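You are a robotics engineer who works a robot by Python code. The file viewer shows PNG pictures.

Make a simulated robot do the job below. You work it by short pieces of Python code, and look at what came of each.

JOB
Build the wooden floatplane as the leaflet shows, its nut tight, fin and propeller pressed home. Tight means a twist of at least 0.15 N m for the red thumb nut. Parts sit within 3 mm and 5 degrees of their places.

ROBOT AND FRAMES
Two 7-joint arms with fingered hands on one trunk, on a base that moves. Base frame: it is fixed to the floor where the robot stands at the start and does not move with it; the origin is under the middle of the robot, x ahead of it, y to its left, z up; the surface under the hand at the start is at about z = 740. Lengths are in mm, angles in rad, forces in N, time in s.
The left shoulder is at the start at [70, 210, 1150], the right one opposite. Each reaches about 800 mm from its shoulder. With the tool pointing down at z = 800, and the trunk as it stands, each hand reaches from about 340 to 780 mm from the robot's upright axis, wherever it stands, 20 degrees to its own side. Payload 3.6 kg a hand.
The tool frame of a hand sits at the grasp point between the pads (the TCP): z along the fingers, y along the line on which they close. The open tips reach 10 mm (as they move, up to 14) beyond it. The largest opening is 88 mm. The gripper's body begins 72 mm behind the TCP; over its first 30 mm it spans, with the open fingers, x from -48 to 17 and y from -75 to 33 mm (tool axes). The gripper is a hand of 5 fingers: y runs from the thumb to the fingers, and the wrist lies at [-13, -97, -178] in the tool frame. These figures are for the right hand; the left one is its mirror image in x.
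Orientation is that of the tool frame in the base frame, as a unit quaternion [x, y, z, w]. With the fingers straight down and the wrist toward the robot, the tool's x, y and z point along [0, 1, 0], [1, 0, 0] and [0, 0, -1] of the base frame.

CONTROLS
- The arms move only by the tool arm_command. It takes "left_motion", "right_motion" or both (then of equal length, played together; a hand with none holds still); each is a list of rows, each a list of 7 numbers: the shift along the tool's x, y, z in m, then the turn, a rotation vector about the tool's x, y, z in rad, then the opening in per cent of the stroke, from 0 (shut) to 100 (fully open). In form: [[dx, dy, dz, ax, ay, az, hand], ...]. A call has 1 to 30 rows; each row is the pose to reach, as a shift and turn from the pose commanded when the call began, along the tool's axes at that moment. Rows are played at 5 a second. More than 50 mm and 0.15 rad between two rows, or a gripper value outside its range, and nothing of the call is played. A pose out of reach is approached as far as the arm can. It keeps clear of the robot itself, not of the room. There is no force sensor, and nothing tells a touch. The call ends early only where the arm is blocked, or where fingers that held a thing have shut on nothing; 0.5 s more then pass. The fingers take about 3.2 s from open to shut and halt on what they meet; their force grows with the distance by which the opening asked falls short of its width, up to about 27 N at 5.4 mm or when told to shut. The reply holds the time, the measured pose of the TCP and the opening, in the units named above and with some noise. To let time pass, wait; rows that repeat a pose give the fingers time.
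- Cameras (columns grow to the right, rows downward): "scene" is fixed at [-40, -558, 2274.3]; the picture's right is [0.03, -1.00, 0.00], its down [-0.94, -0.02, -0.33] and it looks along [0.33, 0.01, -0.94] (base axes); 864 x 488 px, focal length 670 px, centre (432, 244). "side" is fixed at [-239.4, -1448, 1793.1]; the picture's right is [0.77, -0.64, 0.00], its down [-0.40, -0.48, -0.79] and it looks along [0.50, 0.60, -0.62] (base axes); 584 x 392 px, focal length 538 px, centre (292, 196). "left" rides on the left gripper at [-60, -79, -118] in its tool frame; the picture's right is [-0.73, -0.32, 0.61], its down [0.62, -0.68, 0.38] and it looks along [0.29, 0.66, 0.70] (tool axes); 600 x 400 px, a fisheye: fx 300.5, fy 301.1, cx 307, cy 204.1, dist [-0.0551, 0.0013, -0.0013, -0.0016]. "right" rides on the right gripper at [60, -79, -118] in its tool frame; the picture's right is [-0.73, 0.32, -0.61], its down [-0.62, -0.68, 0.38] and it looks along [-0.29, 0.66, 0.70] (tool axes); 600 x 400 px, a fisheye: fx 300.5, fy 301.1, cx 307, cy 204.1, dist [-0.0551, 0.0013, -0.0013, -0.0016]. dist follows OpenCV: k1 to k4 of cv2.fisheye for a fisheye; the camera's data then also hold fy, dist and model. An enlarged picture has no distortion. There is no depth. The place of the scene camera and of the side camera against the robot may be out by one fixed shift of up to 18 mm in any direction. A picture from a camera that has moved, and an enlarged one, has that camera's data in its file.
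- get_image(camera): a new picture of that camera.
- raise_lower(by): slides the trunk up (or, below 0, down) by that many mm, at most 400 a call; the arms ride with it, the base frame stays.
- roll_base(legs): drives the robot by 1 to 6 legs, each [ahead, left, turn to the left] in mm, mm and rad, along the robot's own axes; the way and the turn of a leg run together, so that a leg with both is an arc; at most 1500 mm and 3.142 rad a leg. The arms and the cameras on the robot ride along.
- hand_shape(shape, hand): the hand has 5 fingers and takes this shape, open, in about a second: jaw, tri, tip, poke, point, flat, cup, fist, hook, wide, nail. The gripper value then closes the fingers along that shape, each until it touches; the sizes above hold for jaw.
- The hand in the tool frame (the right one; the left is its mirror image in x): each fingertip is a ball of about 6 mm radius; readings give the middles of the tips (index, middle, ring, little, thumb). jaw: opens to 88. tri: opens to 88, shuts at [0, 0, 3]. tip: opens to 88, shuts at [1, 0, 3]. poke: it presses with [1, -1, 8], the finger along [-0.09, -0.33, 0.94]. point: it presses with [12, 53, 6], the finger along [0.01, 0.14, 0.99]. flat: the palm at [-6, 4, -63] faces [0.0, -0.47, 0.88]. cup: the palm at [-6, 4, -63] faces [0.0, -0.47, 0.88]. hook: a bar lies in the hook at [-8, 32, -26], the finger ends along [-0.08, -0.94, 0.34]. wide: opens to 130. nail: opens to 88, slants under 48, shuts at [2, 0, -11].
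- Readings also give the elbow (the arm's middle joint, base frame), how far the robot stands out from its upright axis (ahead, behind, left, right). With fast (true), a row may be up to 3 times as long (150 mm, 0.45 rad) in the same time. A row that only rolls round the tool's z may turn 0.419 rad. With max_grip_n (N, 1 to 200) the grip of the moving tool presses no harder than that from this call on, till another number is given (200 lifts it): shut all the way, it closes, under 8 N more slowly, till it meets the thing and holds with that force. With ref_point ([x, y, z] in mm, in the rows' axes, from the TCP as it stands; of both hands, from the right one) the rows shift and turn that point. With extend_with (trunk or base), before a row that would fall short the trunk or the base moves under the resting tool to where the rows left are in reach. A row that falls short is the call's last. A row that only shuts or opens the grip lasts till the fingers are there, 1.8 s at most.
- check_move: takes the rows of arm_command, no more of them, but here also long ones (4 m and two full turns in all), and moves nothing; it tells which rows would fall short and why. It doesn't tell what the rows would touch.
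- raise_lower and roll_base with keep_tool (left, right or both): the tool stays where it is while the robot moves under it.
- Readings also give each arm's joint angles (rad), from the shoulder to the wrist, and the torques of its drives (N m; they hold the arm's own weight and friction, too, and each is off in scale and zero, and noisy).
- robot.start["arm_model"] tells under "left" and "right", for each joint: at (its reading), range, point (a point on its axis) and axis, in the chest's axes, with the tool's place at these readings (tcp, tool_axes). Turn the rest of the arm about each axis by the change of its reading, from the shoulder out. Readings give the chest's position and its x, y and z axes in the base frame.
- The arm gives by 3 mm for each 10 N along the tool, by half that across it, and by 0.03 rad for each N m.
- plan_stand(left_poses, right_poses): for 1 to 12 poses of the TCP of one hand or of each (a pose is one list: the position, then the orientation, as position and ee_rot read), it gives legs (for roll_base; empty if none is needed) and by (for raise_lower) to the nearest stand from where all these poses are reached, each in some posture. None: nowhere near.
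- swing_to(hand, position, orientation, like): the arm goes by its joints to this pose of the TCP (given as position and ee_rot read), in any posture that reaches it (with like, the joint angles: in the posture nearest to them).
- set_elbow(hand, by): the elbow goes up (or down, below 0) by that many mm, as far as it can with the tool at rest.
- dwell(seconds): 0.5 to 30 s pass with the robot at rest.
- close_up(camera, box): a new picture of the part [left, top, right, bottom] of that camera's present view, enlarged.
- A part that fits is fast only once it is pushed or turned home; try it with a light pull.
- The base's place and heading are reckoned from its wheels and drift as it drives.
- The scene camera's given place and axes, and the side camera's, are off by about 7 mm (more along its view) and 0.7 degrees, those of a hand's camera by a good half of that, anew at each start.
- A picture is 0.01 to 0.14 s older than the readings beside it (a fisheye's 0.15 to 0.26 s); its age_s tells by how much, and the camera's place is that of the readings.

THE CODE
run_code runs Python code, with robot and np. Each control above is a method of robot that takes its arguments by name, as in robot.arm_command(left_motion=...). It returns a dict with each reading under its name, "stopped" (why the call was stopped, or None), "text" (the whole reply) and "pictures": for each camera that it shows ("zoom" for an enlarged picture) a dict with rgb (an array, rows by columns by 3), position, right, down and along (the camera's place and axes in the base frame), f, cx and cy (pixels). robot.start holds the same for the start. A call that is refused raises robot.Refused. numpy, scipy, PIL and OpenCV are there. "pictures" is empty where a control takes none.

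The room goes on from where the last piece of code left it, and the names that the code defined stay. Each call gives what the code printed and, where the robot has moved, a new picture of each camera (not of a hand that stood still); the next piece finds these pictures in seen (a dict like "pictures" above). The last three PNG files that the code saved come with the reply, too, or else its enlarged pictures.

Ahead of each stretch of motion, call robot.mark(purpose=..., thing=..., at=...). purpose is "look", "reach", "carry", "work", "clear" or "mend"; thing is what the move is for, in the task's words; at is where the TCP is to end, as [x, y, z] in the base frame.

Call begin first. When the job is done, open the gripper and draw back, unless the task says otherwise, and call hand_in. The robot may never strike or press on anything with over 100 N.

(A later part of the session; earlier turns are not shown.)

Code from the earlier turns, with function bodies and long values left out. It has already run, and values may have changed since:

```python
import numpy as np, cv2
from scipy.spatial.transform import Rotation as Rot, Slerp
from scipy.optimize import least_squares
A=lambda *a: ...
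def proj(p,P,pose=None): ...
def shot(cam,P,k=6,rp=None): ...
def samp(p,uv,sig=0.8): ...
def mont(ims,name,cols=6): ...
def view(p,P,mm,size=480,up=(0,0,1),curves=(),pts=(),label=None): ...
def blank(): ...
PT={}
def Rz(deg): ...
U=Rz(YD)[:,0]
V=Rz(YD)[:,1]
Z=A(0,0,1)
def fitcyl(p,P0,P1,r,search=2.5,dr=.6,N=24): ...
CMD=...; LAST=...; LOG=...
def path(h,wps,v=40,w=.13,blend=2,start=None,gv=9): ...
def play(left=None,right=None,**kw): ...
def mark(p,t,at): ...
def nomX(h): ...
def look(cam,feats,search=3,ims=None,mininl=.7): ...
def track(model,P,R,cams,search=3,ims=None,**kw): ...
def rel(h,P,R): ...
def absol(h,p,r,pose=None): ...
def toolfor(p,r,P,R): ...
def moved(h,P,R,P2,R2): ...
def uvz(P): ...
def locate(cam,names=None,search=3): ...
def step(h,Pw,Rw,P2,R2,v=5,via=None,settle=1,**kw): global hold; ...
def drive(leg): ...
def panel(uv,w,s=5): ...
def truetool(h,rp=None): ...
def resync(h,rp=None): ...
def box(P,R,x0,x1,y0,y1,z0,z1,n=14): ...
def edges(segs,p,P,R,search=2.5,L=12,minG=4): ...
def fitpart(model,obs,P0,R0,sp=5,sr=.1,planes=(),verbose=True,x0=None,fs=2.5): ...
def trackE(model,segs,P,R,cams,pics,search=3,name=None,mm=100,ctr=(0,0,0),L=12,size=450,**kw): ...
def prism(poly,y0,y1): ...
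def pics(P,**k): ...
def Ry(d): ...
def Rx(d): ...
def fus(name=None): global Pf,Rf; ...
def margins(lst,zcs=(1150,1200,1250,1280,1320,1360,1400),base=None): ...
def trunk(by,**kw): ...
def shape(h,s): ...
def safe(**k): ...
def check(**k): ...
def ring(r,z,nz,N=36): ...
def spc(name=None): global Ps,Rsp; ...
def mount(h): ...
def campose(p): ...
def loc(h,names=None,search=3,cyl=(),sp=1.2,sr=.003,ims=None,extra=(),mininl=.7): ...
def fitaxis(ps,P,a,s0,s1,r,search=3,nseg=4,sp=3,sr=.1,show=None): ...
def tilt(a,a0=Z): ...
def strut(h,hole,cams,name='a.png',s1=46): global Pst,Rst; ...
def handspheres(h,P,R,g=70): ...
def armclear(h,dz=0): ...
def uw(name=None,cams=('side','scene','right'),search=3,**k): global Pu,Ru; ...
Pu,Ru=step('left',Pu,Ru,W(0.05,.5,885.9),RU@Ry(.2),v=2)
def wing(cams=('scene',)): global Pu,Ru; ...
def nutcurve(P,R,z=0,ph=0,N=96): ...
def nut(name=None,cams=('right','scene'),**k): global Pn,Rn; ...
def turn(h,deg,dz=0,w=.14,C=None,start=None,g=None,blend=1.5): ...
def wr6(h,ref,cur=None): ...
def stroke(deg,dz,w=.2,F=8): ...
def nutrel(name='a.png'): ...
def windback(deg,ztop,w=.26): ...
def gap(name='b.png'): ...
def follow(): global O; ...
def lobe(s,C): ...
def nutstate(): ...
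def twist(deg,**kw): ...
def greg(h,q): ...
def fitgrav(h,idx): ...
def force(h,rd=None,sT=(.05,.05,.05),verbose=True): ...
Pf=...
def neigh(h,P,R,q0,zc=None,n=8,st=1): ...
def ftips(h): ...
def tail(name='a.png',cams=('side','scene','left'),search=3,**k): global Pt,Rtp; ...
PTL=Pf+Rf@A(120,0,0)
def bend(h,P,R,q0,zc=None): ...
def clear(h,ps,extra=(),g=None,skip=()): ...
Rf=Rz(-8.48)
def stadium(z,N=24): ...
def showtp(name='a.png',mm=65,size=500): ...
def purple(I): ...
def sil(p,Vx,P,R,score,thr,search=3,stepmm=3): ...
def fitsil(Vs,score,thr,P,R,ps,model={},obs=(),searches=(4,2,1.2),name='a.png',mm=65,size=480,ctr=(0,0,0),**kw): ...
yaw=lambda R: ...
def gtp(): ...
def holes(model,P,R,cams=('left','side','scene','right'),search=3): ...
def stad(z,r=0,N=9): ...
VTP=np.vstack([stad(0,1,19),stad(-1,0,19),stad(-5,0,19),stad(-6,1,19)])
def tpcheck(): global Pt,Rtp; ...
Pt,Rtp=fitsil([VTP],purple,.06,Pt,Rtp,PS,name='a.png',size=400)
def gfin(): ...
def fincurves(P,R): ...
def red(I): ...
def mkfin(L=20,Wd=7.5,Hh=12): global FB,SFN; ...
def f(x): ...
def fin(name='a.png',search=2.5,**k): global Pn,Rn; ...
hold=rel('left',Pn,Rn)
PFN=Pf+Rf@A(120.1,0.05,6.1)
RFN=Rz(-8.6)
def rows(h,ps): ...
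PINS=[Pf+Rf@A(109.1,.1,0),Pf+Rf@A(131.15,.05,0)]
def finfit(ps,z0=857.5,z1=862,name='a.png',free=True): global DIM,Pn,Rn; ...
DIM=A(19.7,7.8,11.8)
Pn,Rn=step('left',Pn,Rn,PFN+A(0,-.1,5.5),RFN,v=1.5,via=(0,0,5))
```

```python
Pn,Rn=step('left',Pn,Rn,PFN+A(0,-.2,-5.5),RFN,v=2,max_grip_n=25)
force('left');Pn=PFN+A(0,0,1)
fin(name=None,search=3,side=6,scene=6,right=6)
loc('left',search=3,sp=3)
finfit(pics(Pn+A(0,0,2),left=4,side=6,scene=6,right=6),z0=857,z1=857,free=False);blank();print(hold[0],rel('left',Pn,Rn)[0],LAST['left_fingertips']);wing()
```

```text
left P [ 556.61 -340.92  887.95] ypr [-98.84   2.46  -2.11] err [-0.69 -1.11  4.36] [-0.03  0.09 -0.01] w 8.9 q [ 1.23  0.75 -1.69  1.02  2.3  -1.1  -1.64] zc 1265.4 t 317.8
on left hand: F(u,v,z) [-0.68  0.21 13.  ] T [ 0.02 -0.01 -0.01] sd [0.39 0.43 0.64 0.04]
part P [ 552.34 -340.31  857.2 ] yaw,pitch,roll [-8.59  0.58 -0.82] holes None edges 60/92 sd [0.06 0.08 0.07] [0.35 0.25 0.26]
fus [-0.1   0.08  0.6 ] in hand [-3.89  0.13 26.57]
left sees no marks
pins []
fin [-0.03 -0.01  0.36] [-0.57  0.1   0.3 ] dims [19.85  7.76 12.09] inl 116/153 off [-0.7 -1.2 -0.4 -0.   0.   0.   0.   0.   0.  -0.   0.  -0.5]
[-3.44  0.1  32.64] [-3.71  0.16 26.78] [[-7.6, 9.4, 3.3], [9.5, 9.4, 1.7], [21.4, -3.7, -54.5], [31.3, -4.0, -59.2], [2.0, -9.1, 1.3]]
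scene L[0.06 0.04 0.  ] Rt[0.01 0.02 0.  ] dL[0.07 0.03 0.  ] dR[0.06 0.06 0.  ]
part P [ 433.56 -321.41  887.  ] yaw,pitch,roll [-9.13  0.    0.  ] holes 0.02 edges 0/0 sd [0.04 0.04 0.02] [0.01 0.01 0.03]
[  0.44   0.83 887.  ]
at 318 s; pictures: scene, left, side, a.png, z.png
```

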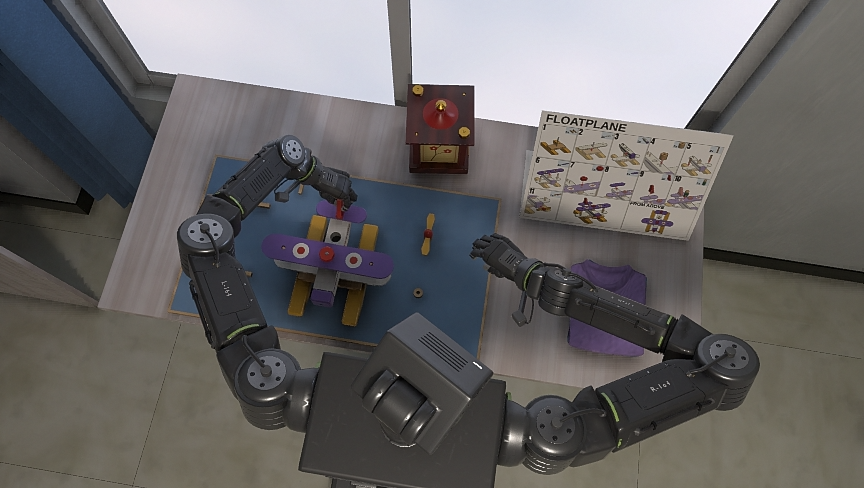

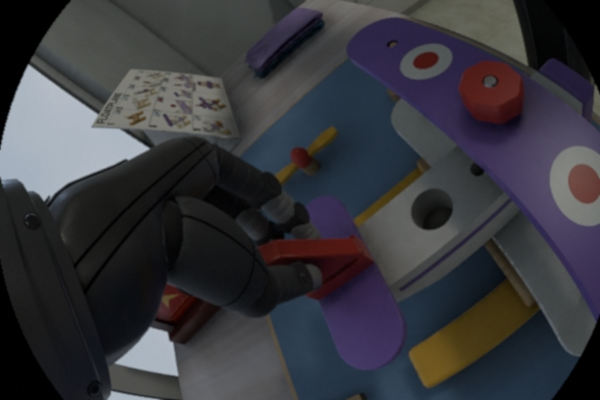

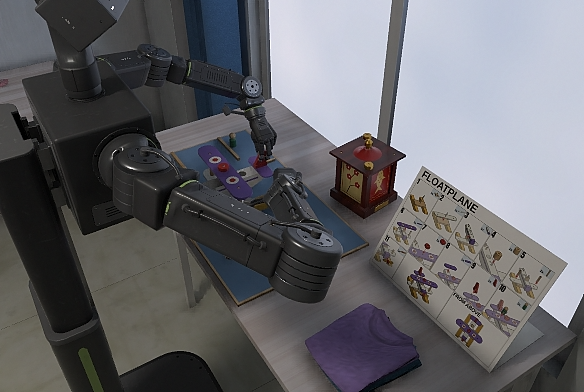

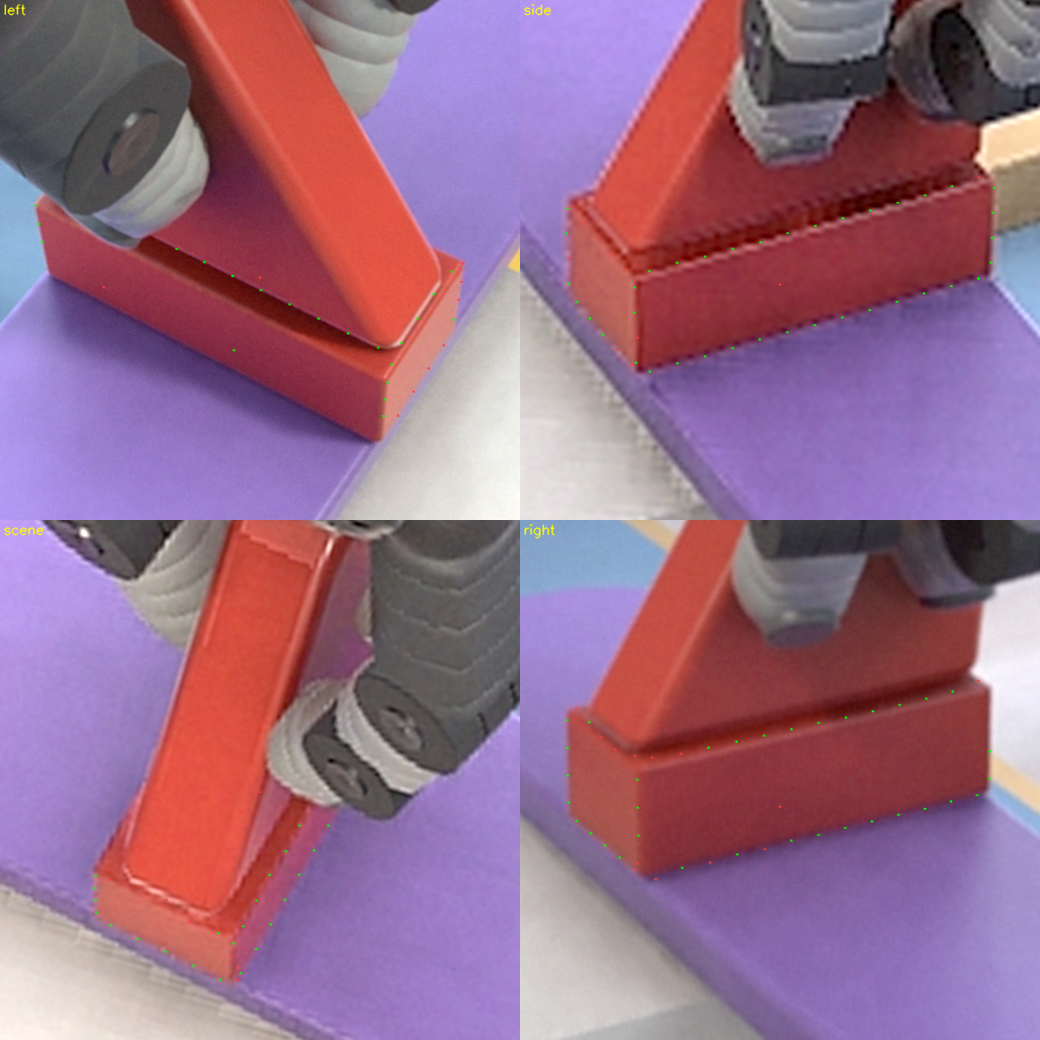

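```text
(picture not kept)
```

```python
ref={c:shot(c,PFN,6) for c in('side','right','scene')}
T,R=CMD['left'][:2];ps=path('left',[(T-A(0,0,5),None,None,2.5)],blend=1);play(left=ps+[ps[-1]])
force('left');print(LAST['left_fingertips'])
finfit(pics(Pn+A(0,0,2),side=6,scene=6,right=6),z0=857,z1=857,free=False,name=None)
mont([view(p,PFN,26,420,label=p['cam'])[0] for p in [ref['side'],ref['right'],shot('side',PFN,6),shot('right',PFN,6)]],'a.png',2);blank();wing()
```

```text
left P [ 556.61 -342.12  886.55] ypr [-98.73   2.23  -2.13] err [-0.69 -2.31  7.96] [0.2  0.08 0.1 ] w 8.9 q [ 1.22  0.74 -1.69  1.01  2.3  -1.1  -1.64] zc 1265.6 t 318.6
on left hand: F(u,v,z) [-1.34 -0.1  19.52] T [-0.  0.  0.] sd [0.39 0.42 0.65 0.04]
[[-8.9, 8.0, 2.2], [9.5, 9.4, 1.7], [21.4, -3.7, -54.5], [31.3, -4.0, -59.2], [1.2, -10.4, 2.6]]
pins []
fin [ 0.   -0.13  0.44] [-0.73 -0.04 -0.01] dims [19.84  7.76 12.09] inl 101/122 off [-0.   0.  -0.   0.  -0.   0.  -0.3 -0.1  0.1]
scene L[0.01 0.   0.  ] Rt[-0.01 -0.02  0.  ] dL[ 0.02 -0.    0.  ] dR[0.03 0.02 0.  ]
part P [ 433.57 -321.41  887.  ] yaw,pitch,roll [-9.13  0.    0.  ] holes 0.02 edges 0/0 sd [0.04 0.04 0.02] [0.01 0.01 0.03]
[  0.45   0.83 887.  ]
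at 319 s; pictures: scene, side, a.png, z.png
```

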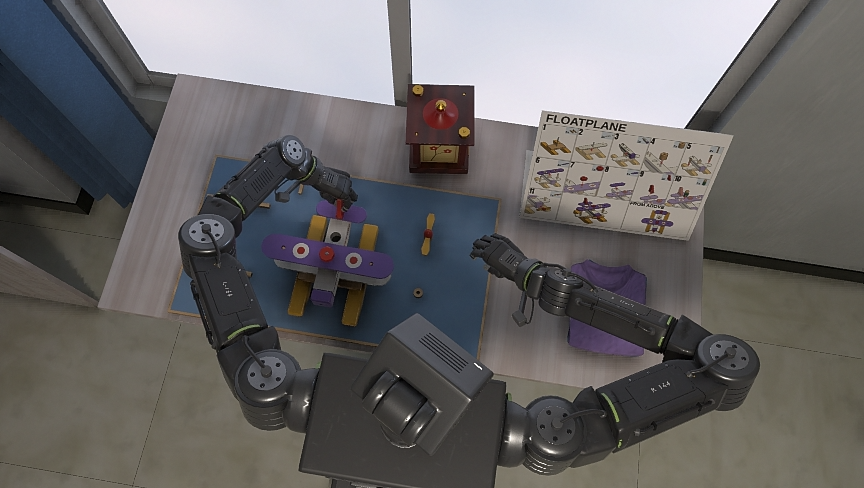

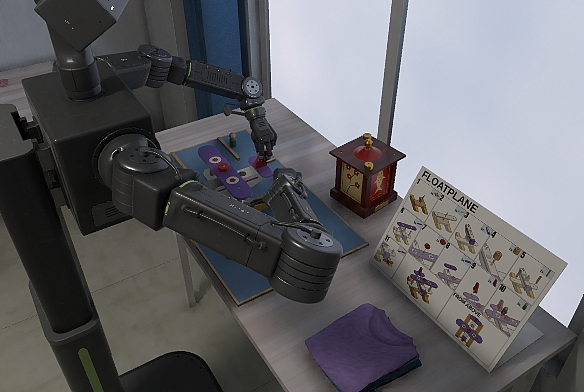

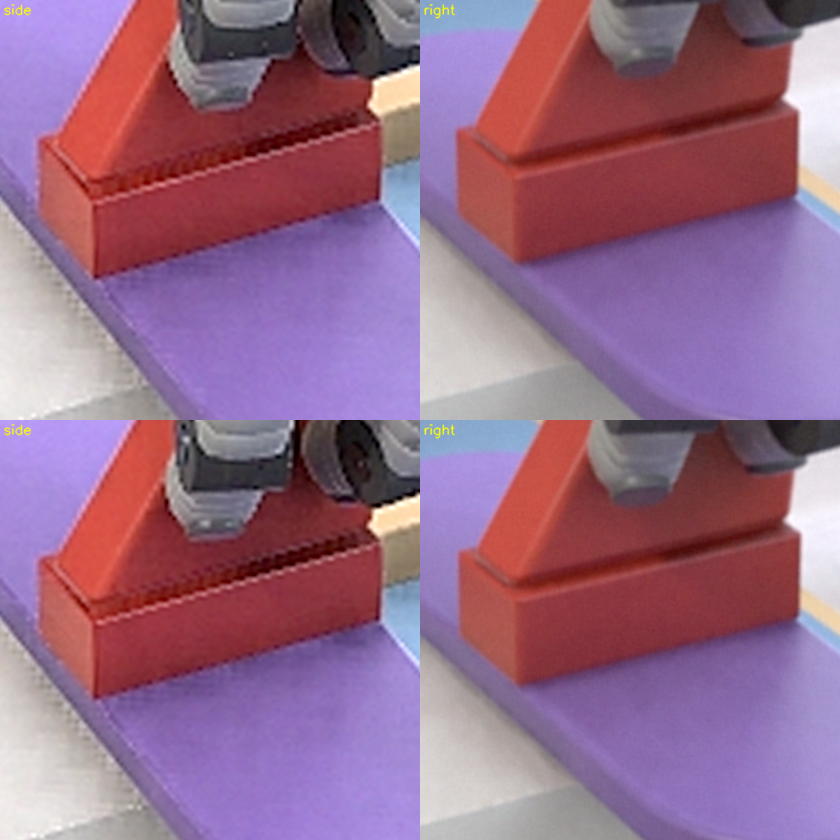

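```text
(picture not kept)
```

```python
T,R=CMD['left'][:2];mark('work','fin',T+A(0,0,13));ps=path('left',[(T+A(0,0,13),None,None,3.5)],blend=1.5);play(left=ps+[ps[-1]])
force('left');Pn=PFN+A(0,0,1.5)
fin(name=None,search=3,side=6,scene=6,right=6)
finfit(pics(Pn+A(0,0,2),side=6,scene=6,right=6),z0=857,z1=857,free=False,name=None)
Pt2,Rt2=fitsil([VTP],purple,.06,Pt,Rtp,pics(Pt,side=6,scene=6,right=4),name=None);print('tailplane moved',Pt2-Pt)
mont([view(p,PFN,26,420,label=p['cam'])[0] for p in [ref['side'],ref['right'],shot('side',PFN,6),shot('right',PFN,6)]],'a.png',2);blank()
```

```text
left P [ 556.41 -341.72  890.05] ypr [-98.73   2.01  -2.26] err [-0.89 -1.9  -1.54] [0.44 0.17 0.09] w 8.7 q [ 1.26  0.76 -1.73  1.05  2.32 -1.09 -1.63] zc 1264.6 t 320.9
on left hand: F(u,v,z) [ 0.38 -0.3   0.06] T [ 0.03  0.01 -0.  ] sd [0.39 0.43 0.65 0.04]
part P [ 552.53 -339.72  860.58] yaw,pitch,roll [-10.17  -0.88  -1.35] holes None edges 60/91 sd [0.07 0.1  0.07] [0.39 0.26 0.27]
fus [0.   0.7  3.98] in hand [-3.63 -0.68 31.15]
pins []
fin [-0.01  0.96  3.52] [-1.03 -0.62 -0.18] dims [19.83  7.76 12.09] inl 97/123 off [ 0.1 -0.   0.  -0.1  0.  -0.  -0.4  0.1 -0.5]
part P [ 553.33 -338.98  856.57] yaw,pitch,roll [-9.47 -2.21  0.01] holes None edges 163/238 sd [0.04 0.04 0.05] [0.05 0.15 0.04]
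tailplane moved [ 0.37  1.45 -0.08]
at 321 s; pictures: scene, left, side, a.png, z.png
```

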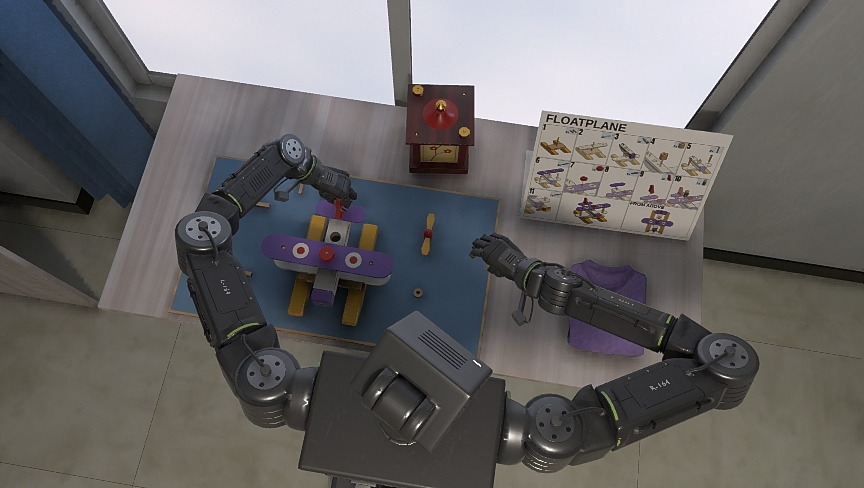

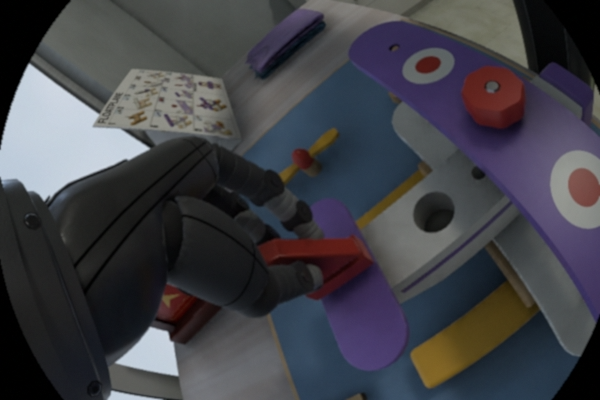

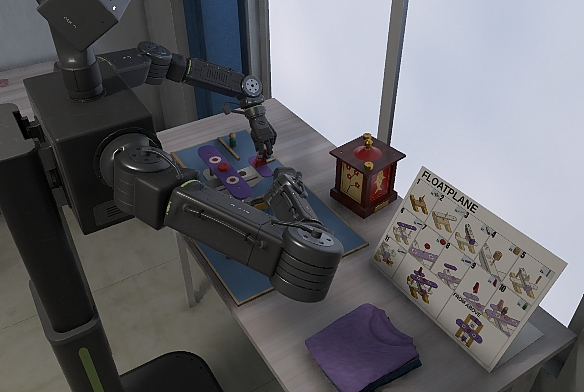

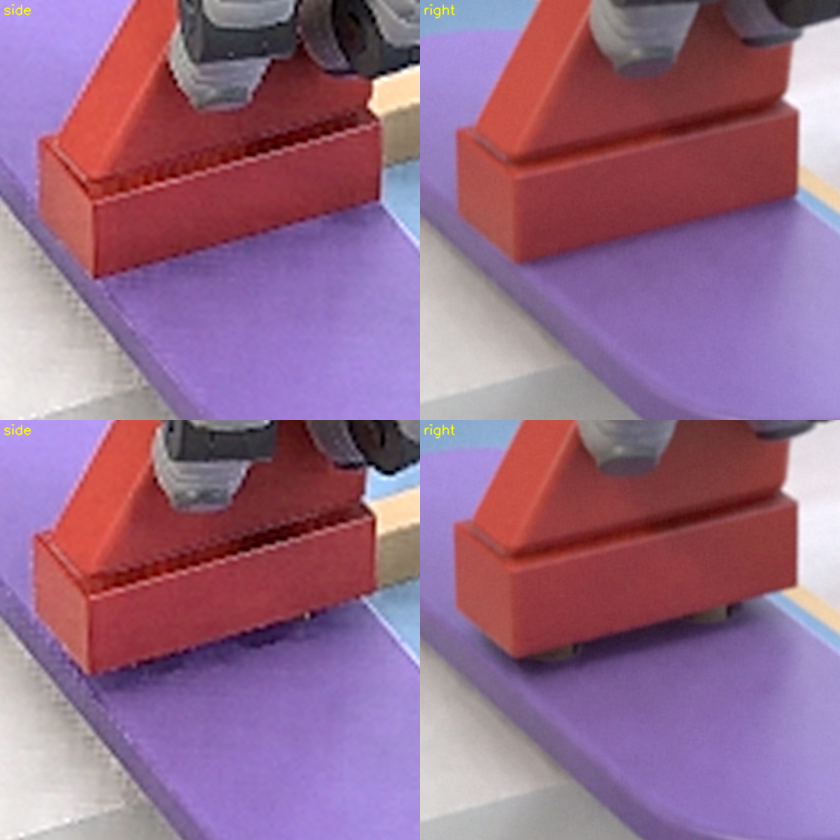

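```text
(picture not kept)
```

```python
Pu0,Ru0=Pu.copy(),Ru.copy();wing()
o=[look(c,{'C':(Pf+Rf@A(58,0,0),12.8,Z)}) for c in('scene','side','right')]
for l in LOG[-5:]: force('left',l)
print(LAST['text'][:1500])
```

```text
scene L[-0.25  0.47  0.  ] Rt[0.87 0.3  0.  ] dL[0.02 0.46 0.  ] dR[0.65 0.35 0.  ]
part P [ 433.9  -321.01  887.  ] yaw,pitch,roll [-8.81  0.   -0.  ] holes 0.03 edges 0/0 sd [0.04 0.04 0.02] [0.01 0.01 0.03]
[  0.72   1.26 887.  ]
scene C[0.59 0.87 0.  ]
side C[0.73 0.81 0.  ]
right 
on left hand: F(u,v,z) [0.01 0.35 0.1 ] T [ 0.   -0.01 -0.01] sd [0.39 0.43 0.64 0.04]
on left hand: F(u,v,z) [-0.19  0.24  0.68] T [0.01 0.   0.01] sd [0.39 0.43 0.65 0.04]
on left hand: F(u,v,z) [-0.68  0.21 13.  ] T [ 0.02 -0.01 -0.01] sd [0.39 0.43 0.64 0.04]
on left hand: F(u,v,z) [-1.34 -0.1  19.52] T [-0.  0.  0.] sd [0.39 0.42 0.65 0.04]
on left hand: F(u,v,z) [ 0.38 -0.3   0.06] T [ 0.03  0.01 -0.  ] sd [0.39 0.43 0.65 0.04]
clock: 320.9
left_position: [557.8, -337.3, 886.8]
left_ee_rot: [0.997, -0.075, -0.021, 0.016]
left_width: 8.7
left_shape: tri
left_fingertips: [[-8.7, 9.1, 2.7], [10.5, 8.3, 2.3], [21.4, -3.7, -54.5], [31.3, -4.0, -59.2], [1.2, -10.4, 2.6]]
left_joint angles: [1.257, 0.763, -1.73, 1.051, 2.318, -1.086, -1.627]
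left_joint torques: [14.01, 4.59, 6.14, 0.83, 0.17, -0.13, -0.11]
left_elbow: [338.2, -151.2, 1187.9]
right_position: [390.5, -648.5, 1012.8]
right_ee_rot: [0.335, 0.917, 0.204, 0.072]
right_width: 20.4
right_shape: jaw
right_fingertips: [[5.2, 14.7, 3.9], [-9.7, 16.3, 3.4], [-23.1, 15.0, 2.0], [-36.0, 17.9, -9.9], [0.0, -17.6, 2.5]]
right_joint angles: [1.353, 1.159, -1.847, 2.314, 0.428, -0.293, 0.834]
right_joint torques: [7.98, 1.72, 7.01, 2.06, -0.07, 0.41, -0.02]
right_elbow: [142.3, -1017.7, 1226.9]
left joints allow a turn about the tool's z of: [0.349, -0.873]
trunk travel left (down, up): [-801.0, 139.0]
robot x, y, heading: [-8.0, -511.1, -0.123]
stands out: [602.0, 267.0, 467.0, 546.0]
chest position: [-5.8, -513.6, 1264.6]
chest axes: [[0.992, -0.1264, -0.0027], [0.1264, 0.992, 0.0], [0.0027, -0.0003, 1.0]]
at 321 s; pictures: 2480_zoom.png, 2481_zoom.png, 2483_zoom.png
```

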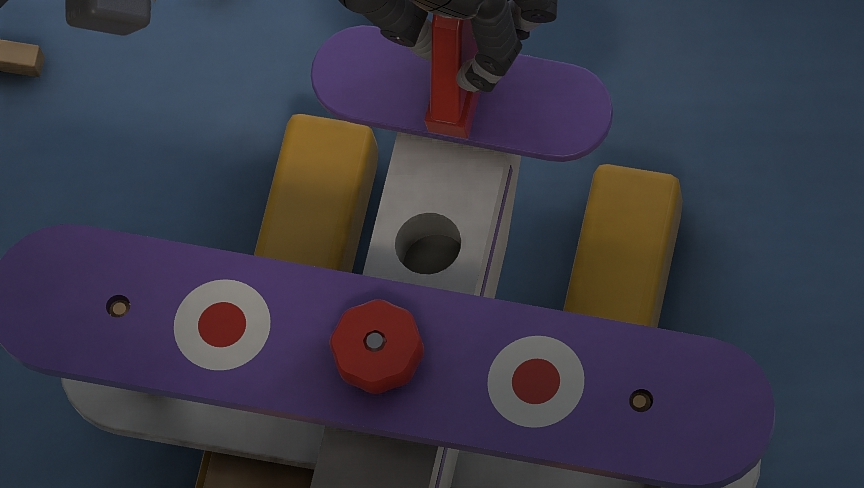

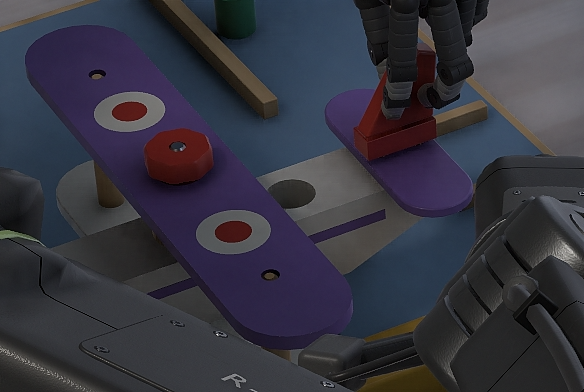

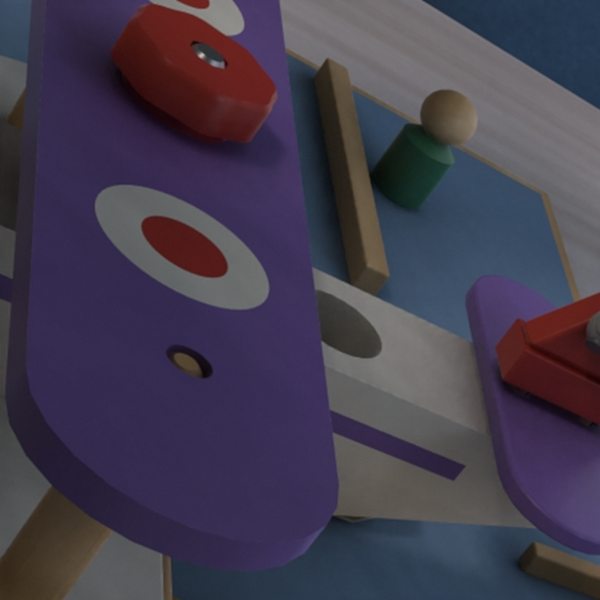

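```python
def shiftframes(P0,R0):
    global Pf,Rf,PFN,RFN,PTL,PINS,Pt,Rtp
    D=Ru@R0.T;m=lambda X:Pu+D@(X-P0)
    Pf,PFN,PTL,Pt=m(Pf),m(PFN),m(PTL),m(Pt);PINS=[m(x) for x in PINS];PT['aC']=m(PT['aC']);Rf,RFN,Rtp=D@Rf,D@RFN,D@Rtp
def follow():
    P0,R0=Pu.copy(),Ru.copy();wing();shiftframes(P0,R0)
shiftframes(Pu0,Ru0);print(RFN.T@(Pn-PFN))
T,R=CMD['left'][:2];mark('mend','fin',T);hold=rel('left',Pn,Rn)
T2,R2=moved('left',Pn,Rn,PFN+A(0,0,5),Rz(yaw(RFN)-.3))
ps=path('left',[(T+A(0,0,8),None,None,4),(T2+A(0,0,11),R2,None,3)],blend=1.5)
ps+=path('left',[(T2+A(0,0,6.5),None,None,2.5),(T2,None,None,1.8)],start=ps[-1],blend=1.5)
play(left=ps+[ps[-1]]);force('left');Pn,Rn=absol('left',*hold);follow()
finfit(pics(Pn+A(0,0,2),left=4,side=6,scene=6,right=6),z0=857,z1=857,free=False);blank();print(hold[0],rel('left',Pn,Rn)[0])
```

```text
[-0.28 -0.15  3.52]
left P [ 557.11 -341.63  890.05] ypr [-97.81   2.02  -2.74] err [-0.81 -1.85 -2.97] [ 0.22  0.07 -0.05] w 8.7 q [ 1.25  0.76 -1.72  1.05  2.31 -1.09 -1.61] zc 1264.6 t 323.5
on left hand: F(u,v,z) [-0.37  0.48  0.61] T [-0.01 -0.   -0.01] sd [0.39 0.43 0.65 0.04]
scene L[ 0.01 -0.02  0.  ] Rt[-0.02 -0.01  0.  ] dL[0.04 0.   0.  ] dR[ 0.02 -0.    0.  ]
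part P [ 433.91 -321.02  887.  ] yaw,pitch,roll [-8.82  0.   -0.  ] holes 0.02 edges 0/0 sd [0.04 0.04 0.02] [0.01 0.01 0.03]
[  0.73   1.26 887.  ]
pins []
fin [-0.23 -0.09  4.7 ] [-0.07 -0.02 -0.25] dims [19.83  7.76 12.09] inl 139/166 off [-1.3 -0.1 -2.1  0.   0.   0.  -0.   0.  -0.   0.1 -0.7 -0.6]
[-3.52 -1.01 31.58] [-3.73 -0.91 31.89]
at 324 s; pictures: scene, side, a.png, z.png
```

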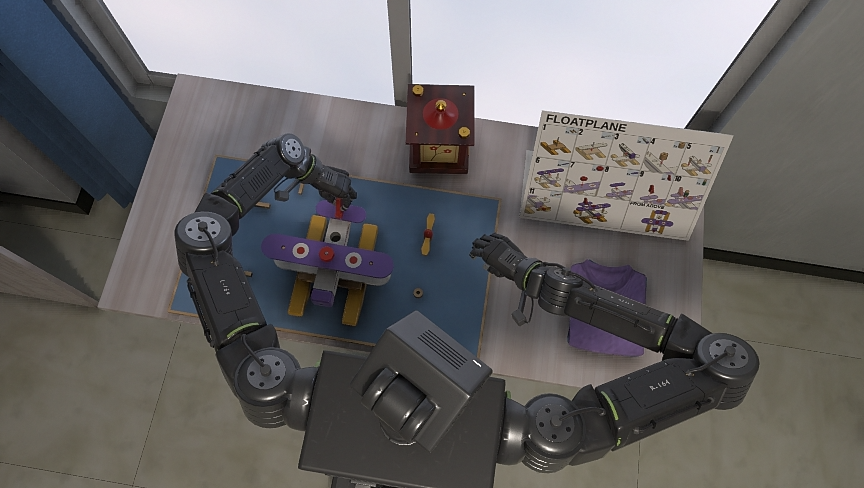

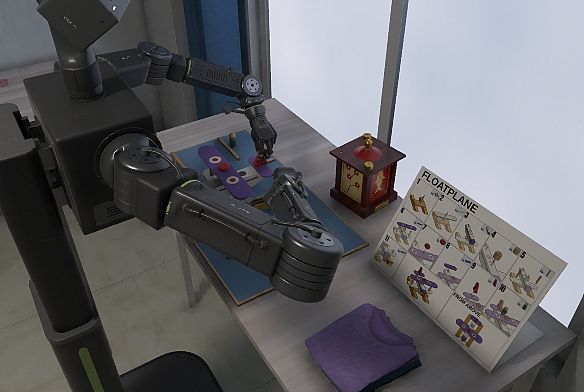

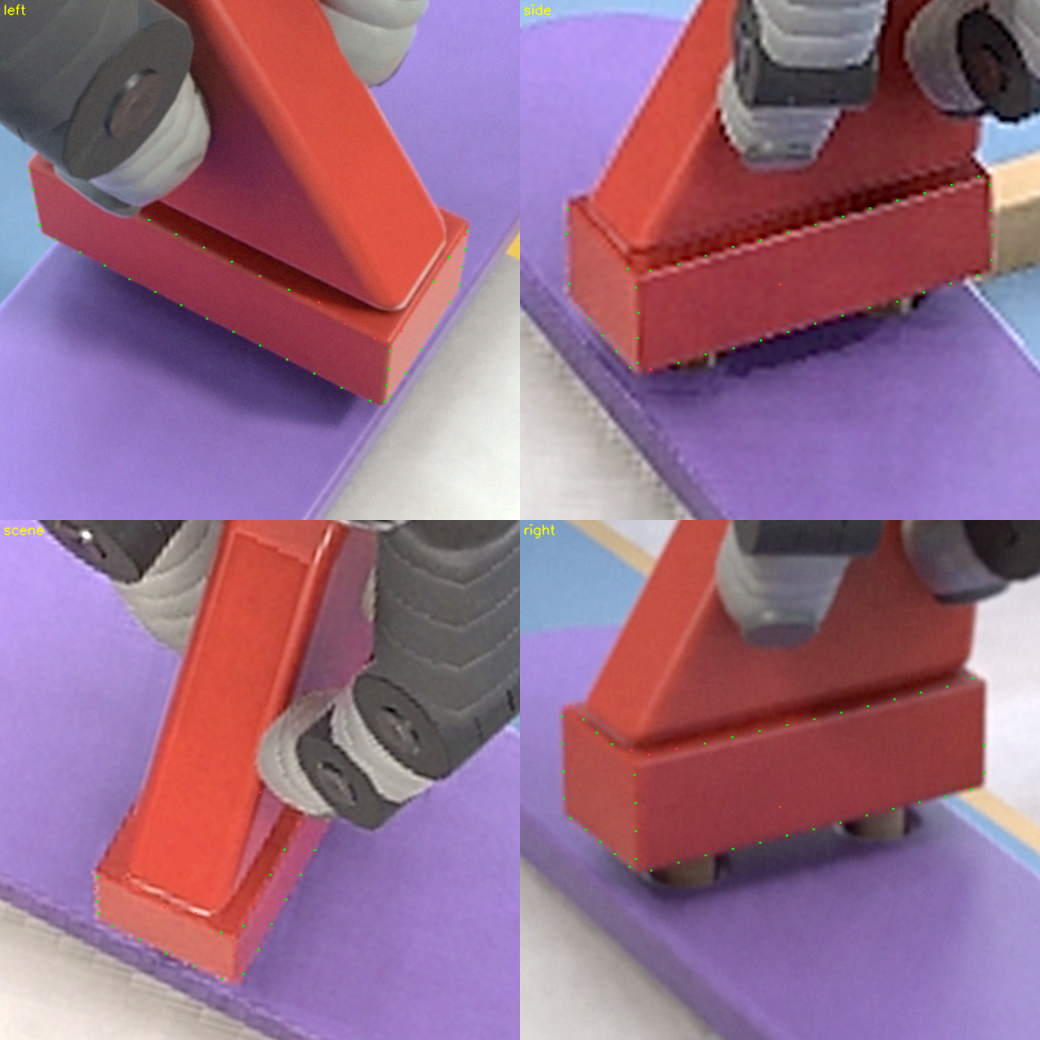

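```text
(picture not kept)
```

```python
T,R=CMD['left'][:2];zn=T[2]-4.3;at=lambda dz:A(T[0],T[1],zn+dz)+U*.1
mark('work','fin',at(0));ps=path('left',[(at(-14.5),None,None,3.5)],blend=1.5);play(left=ps+[ps[-1]]*2)
force('left');print(LAST['left_fingertips']);Pn=PFN+A(0,0,.4)
finfit(pics(Pn+A(0,0,2),side=6,scene=6,right=6),z0=857,z1=857,free=False,name=None)
ims=[view(p,PFN+A(0,0,8),30,400,label=p['cam'])[0] for p in pics(PFN,side=6,right=6,scene=6)]
ps=path('left',[(at(-2.5),None,None,4)],blend=1.5);play(left=ps+[ps[-1]])
force('left');print(LAST['left_fingertips']);follow()
finfit(pics(Pn+A(0,0,2),side=6,scene=6,right=6),z0=857,z1=857,free=False,name=None)
ims+=[view(p,PFN+A(0,0,8),30,400,label=p['cam'])[0] for p in pics(PFN,side=6,right=6,scene=6)];mont(ims,'a.png',3);blank()
```

```text
left P [ 558.1  -342.93  881.35] ypr [-97.81   2.12  -2.5 ] err [ 0.08 -3.14  7.13] [ 0.09 -0.15 -0.04] w 9.4 q [ 1.22  0.73 -1.7   0.99  2.31 -1.1  -1.64] zc 1264.7 t 325.4
on left hand: F(u,v,z) [-2.25  2.21 22.96] T [ 0.02 -0.01 -0.04] sd [0.39 0.42 0.65 0.04]
[[-9.0, 8.1, 2.4], [10.8, 7.8, 1.2], [21.4, -3.7, -54.5], [31.3, -4.0, -59.2], [1.2, -10.4, 2.6]]
pins []
fin [ 0.06 -0.14  0.31] [-0.09  0.02  0.26] dims [19.83  7.76 12.08] inl 97/123 off [ 0.  -0.   0.  -0.   0.  -0.  -0.6 -0.2 -0.1]
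left P [ 557.91 -341.93  884.25] ypr [-97.92   2.02  -2.74] err [-0.11 -2.14 -1.97] [ 0.22  0.07 -0.17] w 8.9 q [ 1.23  0.75 -1.7   1.02  2.3  -1.09 -1.62] zc 1264.9 t 326.7
on left hand: F(u,v,z) [-1.61 -1.44 -0.4 ] T [ 0.    0.   -0.01] sd [0.39 0.43 0.65 0.04]
[[-10.1, 8.5, 2.1], [10.7, 9.7, 0.6], [21.4, -3.7, -54.5], [31.3, -4.0, -59.2], [1.2, -10.4, 2.6]]
scene L[ 0.04 -0.07  0.  ] Rt[ 0.02 -0.02  0.  ] dL[ 0.06 -0.03  0.  ] dR[ 0.05 -0.01  0.  ]
part P [ 433.95 -321.05  887.  ] yaw,pitch,roll [-8.83  0.   -0.  ] holes 0.03 edges 0/0 sd [0.04 0.04 0.02] [0.01 0.01 0.03]
[  0.77   1.23 887.  ]
pins []
fin [ 0.01 -0.1   0.37] [-0.02  0.05  0.19] dims [19.82  7.76 12.08] inl 98/123 off [-0.   0.  -0.   0.   0.   0.   0.4 -0.4 -0.2]
at 327 s; pictures: scene, left, side, a.png, z.png
```

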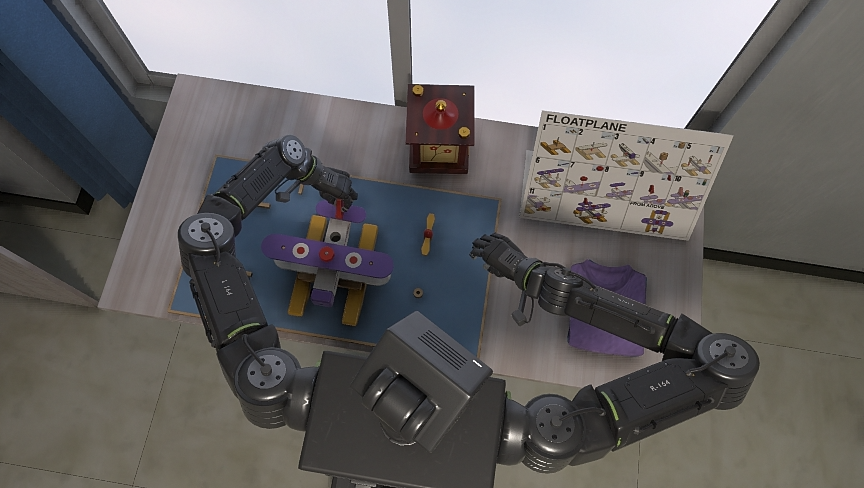

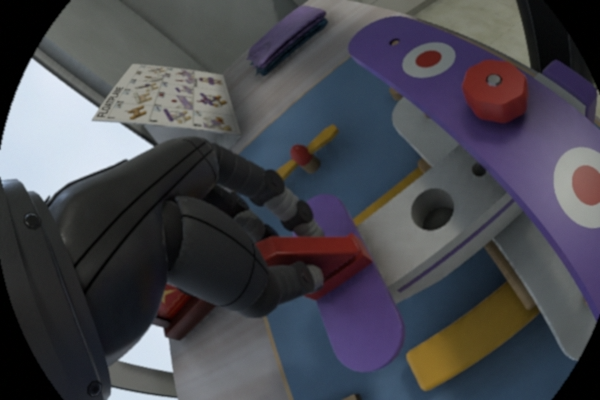

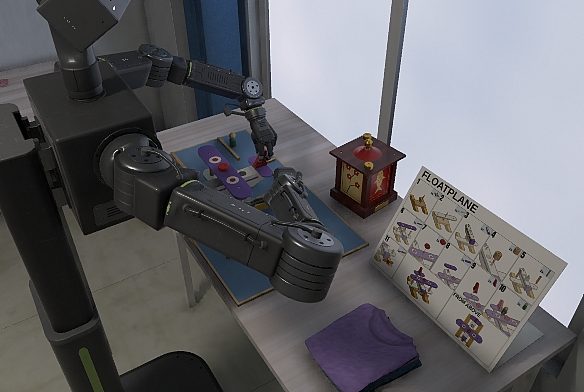

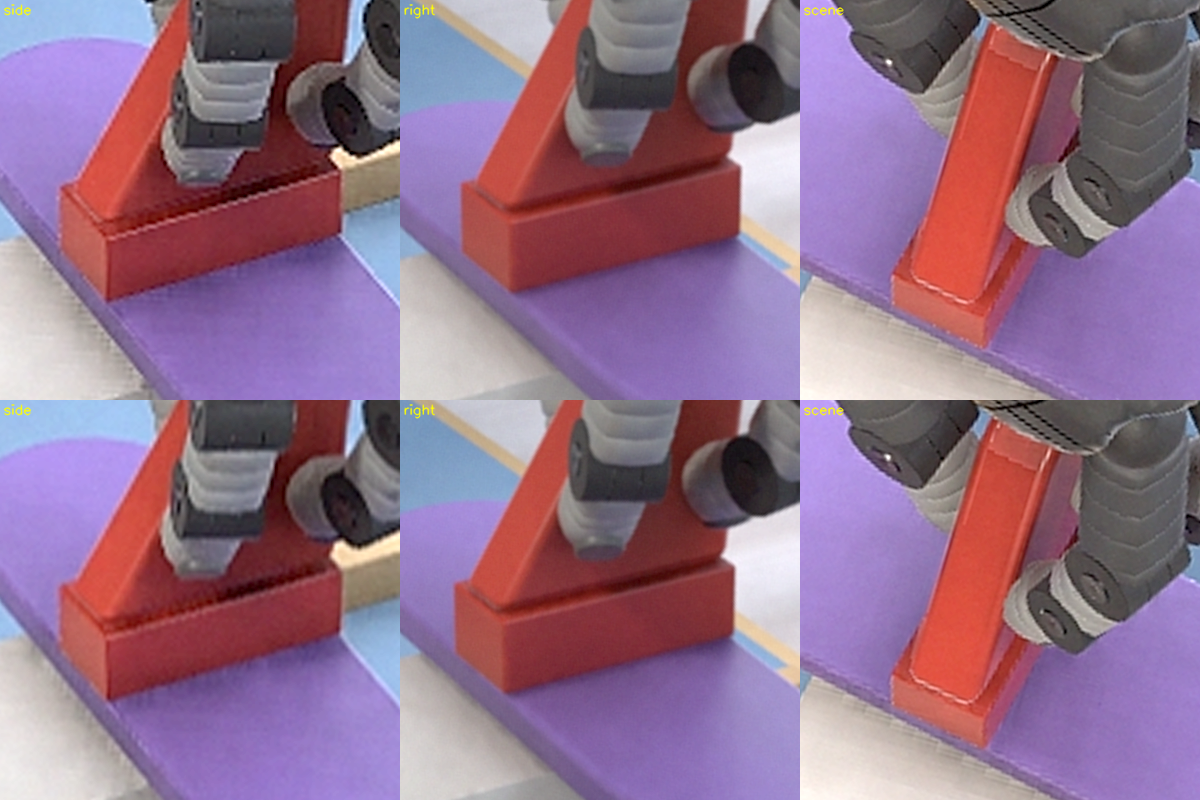

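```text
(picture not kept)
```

```python
T,R=CMD['left'][:2];T1=T-U*.3-V*.5
ps=[(T1,R,0)]*2+path('left',[(T1+A(0,0,3),None,None,1)],start=(T1,R,0),blend=1)
play(left=ps,max_grip_n=2)
force('left');print(LAST['left_fingertips']);follow()
fin(name=None,search=3,side=6,scene=6,right=6)
finfit(pics(Pn+A(0,0,2),side=6,scene=6,right=6),z0=857,z1=857,free=False,name=None)
ims=[view(p,PFN+A(0,0,12),30,400,label=p['cam'])[0] for p in pics(PFN+A(0,0,12),side=6,right=6,scene=6,left=3)];mont(ims,'a.png',4);blank()
```

```text
left P [ 556.11 -341.62  886.65] ypr [-97.81   2.02  -2.74] err [-1.55 -1.38 -2.57] [ 0.22  0.07 -0.05] w 9.0 q [ 1.24  0.76 -1.7   1.04  2.3  -1.09 -1.61] zc 1264.9 t 328.5
on left hand: F(u,v,z) [ 1.08 -0.48 -1.17] T [ 0.   -0.01 -0.03] sd [0.39 0.43 0.65 0.04]
[[-7.8, 11.1, 4.2], [7.9, 10.7, 3.1], [21.7, -5.5, -50.5], [30.7, -6.4, -54.7], [-0.3, -11.7, 2.8]]
scene L[-0.01 -0.04  0.  ] Rt[-0.03 -0.    0.  ] dL[0.   0.01 0.  ] dR[0.   0.02 0.  ]
part P [ 433.94 -321.06  887.  ] yaw,pitch,roll [-8.84  0.   -0.  ] holes 0.03 edges 0/0 sd [0.04 0.04 0.02] [0.01 0.01 0.03]
[  0.77   1.23 887.  ]
part P [ 554.16 -337.19  855.75] yaw,pitch,roll [-7.66 -0.16 -0.41] holes None edges 37/97 sd [0.1  0.11 0.09] [0.51 0.27 0.28]
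fus [ 0.93  2.41 -0.85] in hand [-2.33 -3.85 33.49]
pins []
fin [ 1.18  2.63 -1.83] [-0.1  -0.07 -0.19] dims [19.82  7.76 12.08] inl 94/117 off [-0.2  0.  -0.   0.1 -0.1  0.   0.6  0.5 -1.4]
at 328 s; pictures: scene, left, side, a.png, z.png
```

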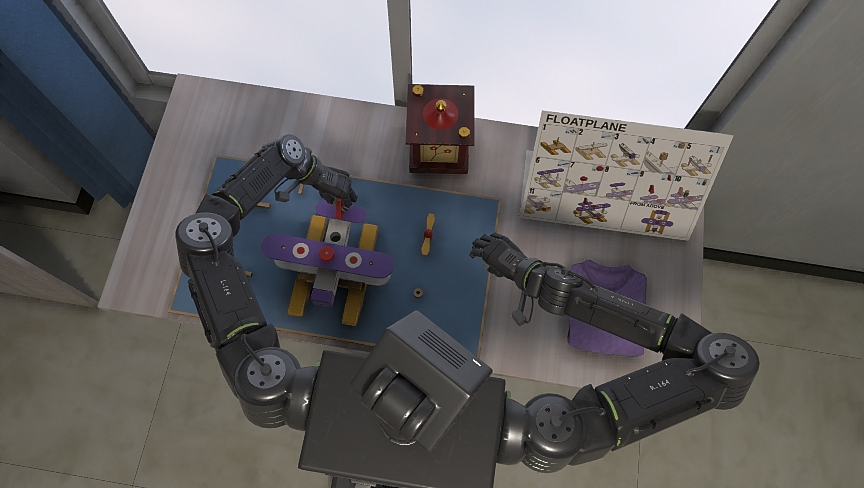

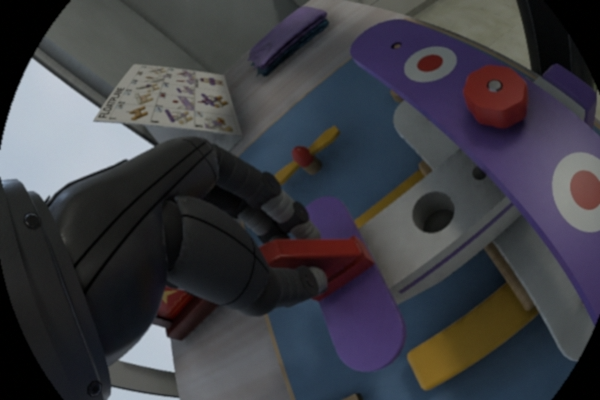

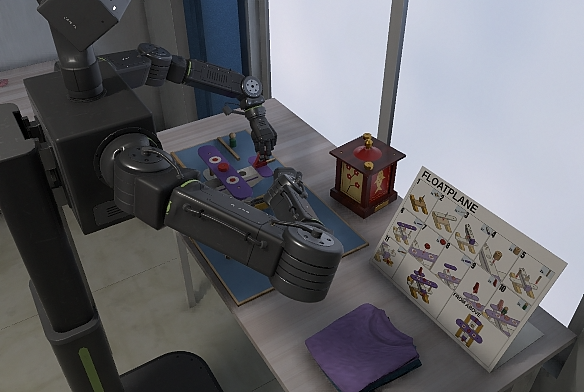

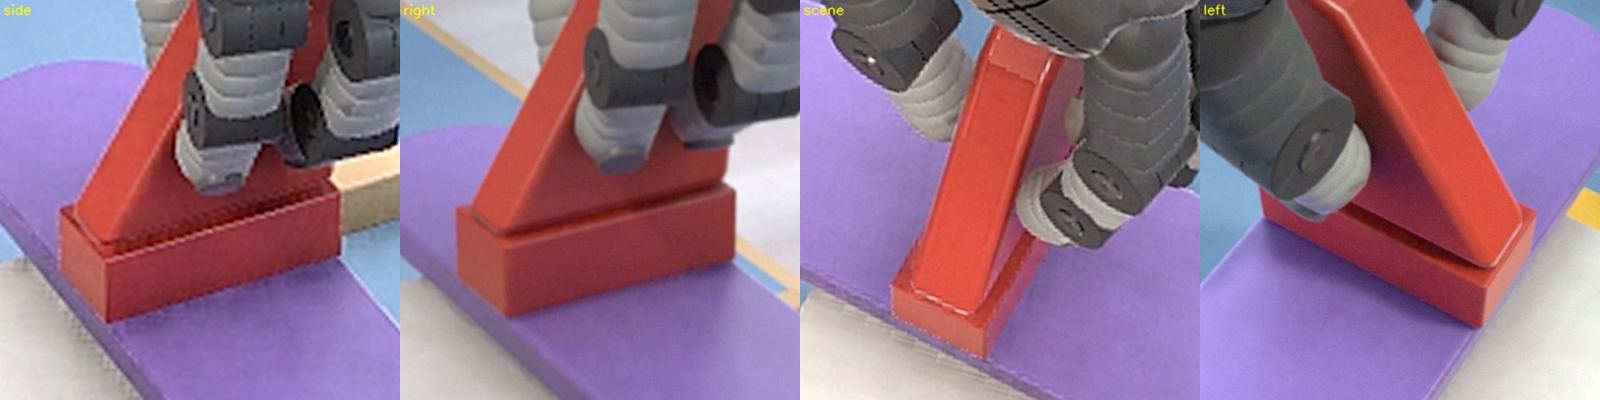

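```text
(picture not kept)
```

```python
T,R=CMD['left'][:2]
play(left=path('left',[(T+A(0,0,4),None,None,1.5)],blend=1))
force('left');print(LAST['left_fingertips']);follow();Pn=PFN+A(0,0,.4);Rn=RFN
finfit(pics(Pn+A(0,0,2),side=6,scene=6,right=6),z0=857,z1=857,free=False,name=None)
ims=[view(p,PFN+A(0,0,12),30,400,label=p['cam'])[0] for p in pics(PFN+A(0,0,12),side=6,right=6,scene=6,left=3)];mont(ims,'a.png',4);blank()
```

```text
left P [ 557.21 -341.23  890.55] ypr [-97.81   2.01  -2.62] err [-0.45 -0.98 -2.67] [ 0.21 -0.05 -0.05] w 10.6 q [ 1.27  0.76 -1.75  1.05  2.33 -1.08 -1.61] zc 1263.9 t 329.9
on left hand: F(u,v,z) [-0.19 -0.05 -0.56] T [-0.01  0.02  0.02] sd [0.39 0.43 0.65 0.04]
[[-8.3, 9.9, 2.6], [8.4, 11.2, 3.2], [20.9, -5.5, -50.7], [30.7, -6.4, -54.7], [-1.1, -12.1, 2.3]]
scene L[-0.02 -0.02  0.  ] Rt[-0.01  0.01  0.  ] dL[0.01 0.02 0.  ] dR[0.01 0.02 0.  ]
part P [ 433.94 -321.05  887.  ] yaw,pitch,roll [-8.84  0.   -0.  ] holes 0.02 edges 0/0 sd [0.04 0.04 0.02] [0.01 0.01 0.03]
[  0.76   1.24 887.  ]
pins []
fin [-0.   -0.08  0.36] [ 0.17  0.27 -0.09] dims [19.82  7.76 12.09] inl 98/126 off [-0.   0.   0.   0.  -0.  -0.   0.6  0.1 -0.6]
at 330 s; pictures: scene, left, side, a.png, z.png
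```

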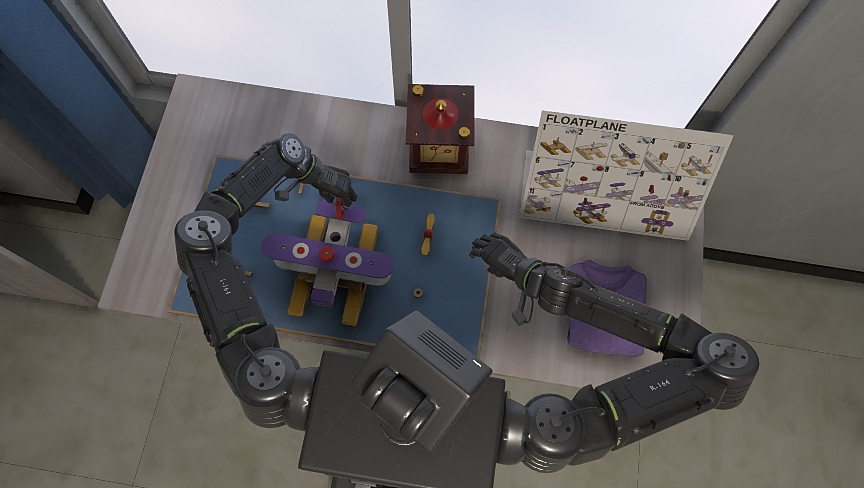

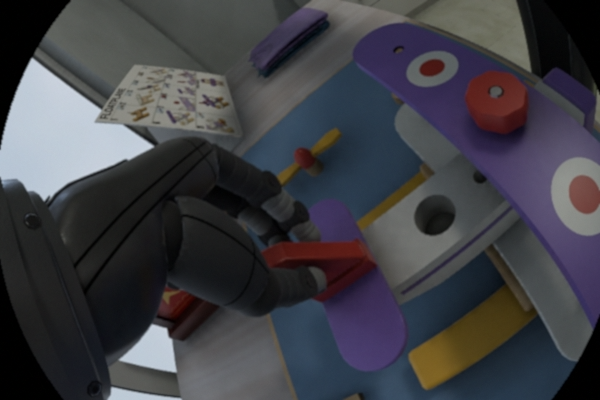

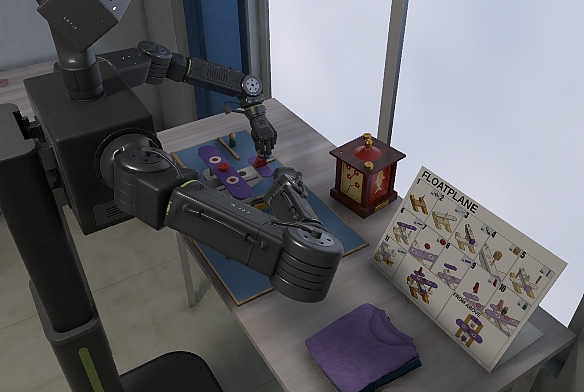

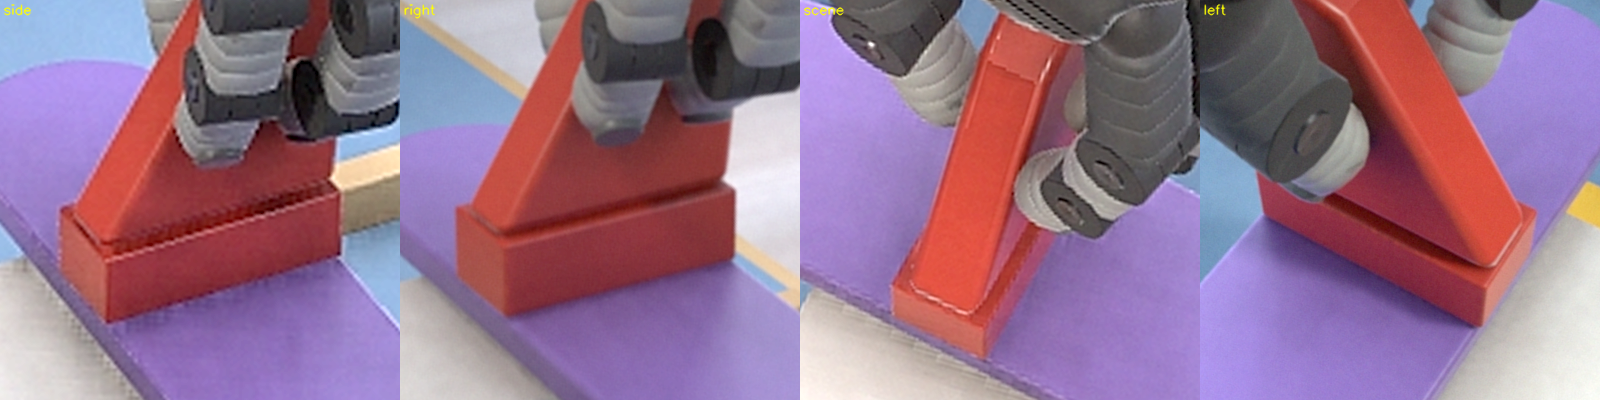

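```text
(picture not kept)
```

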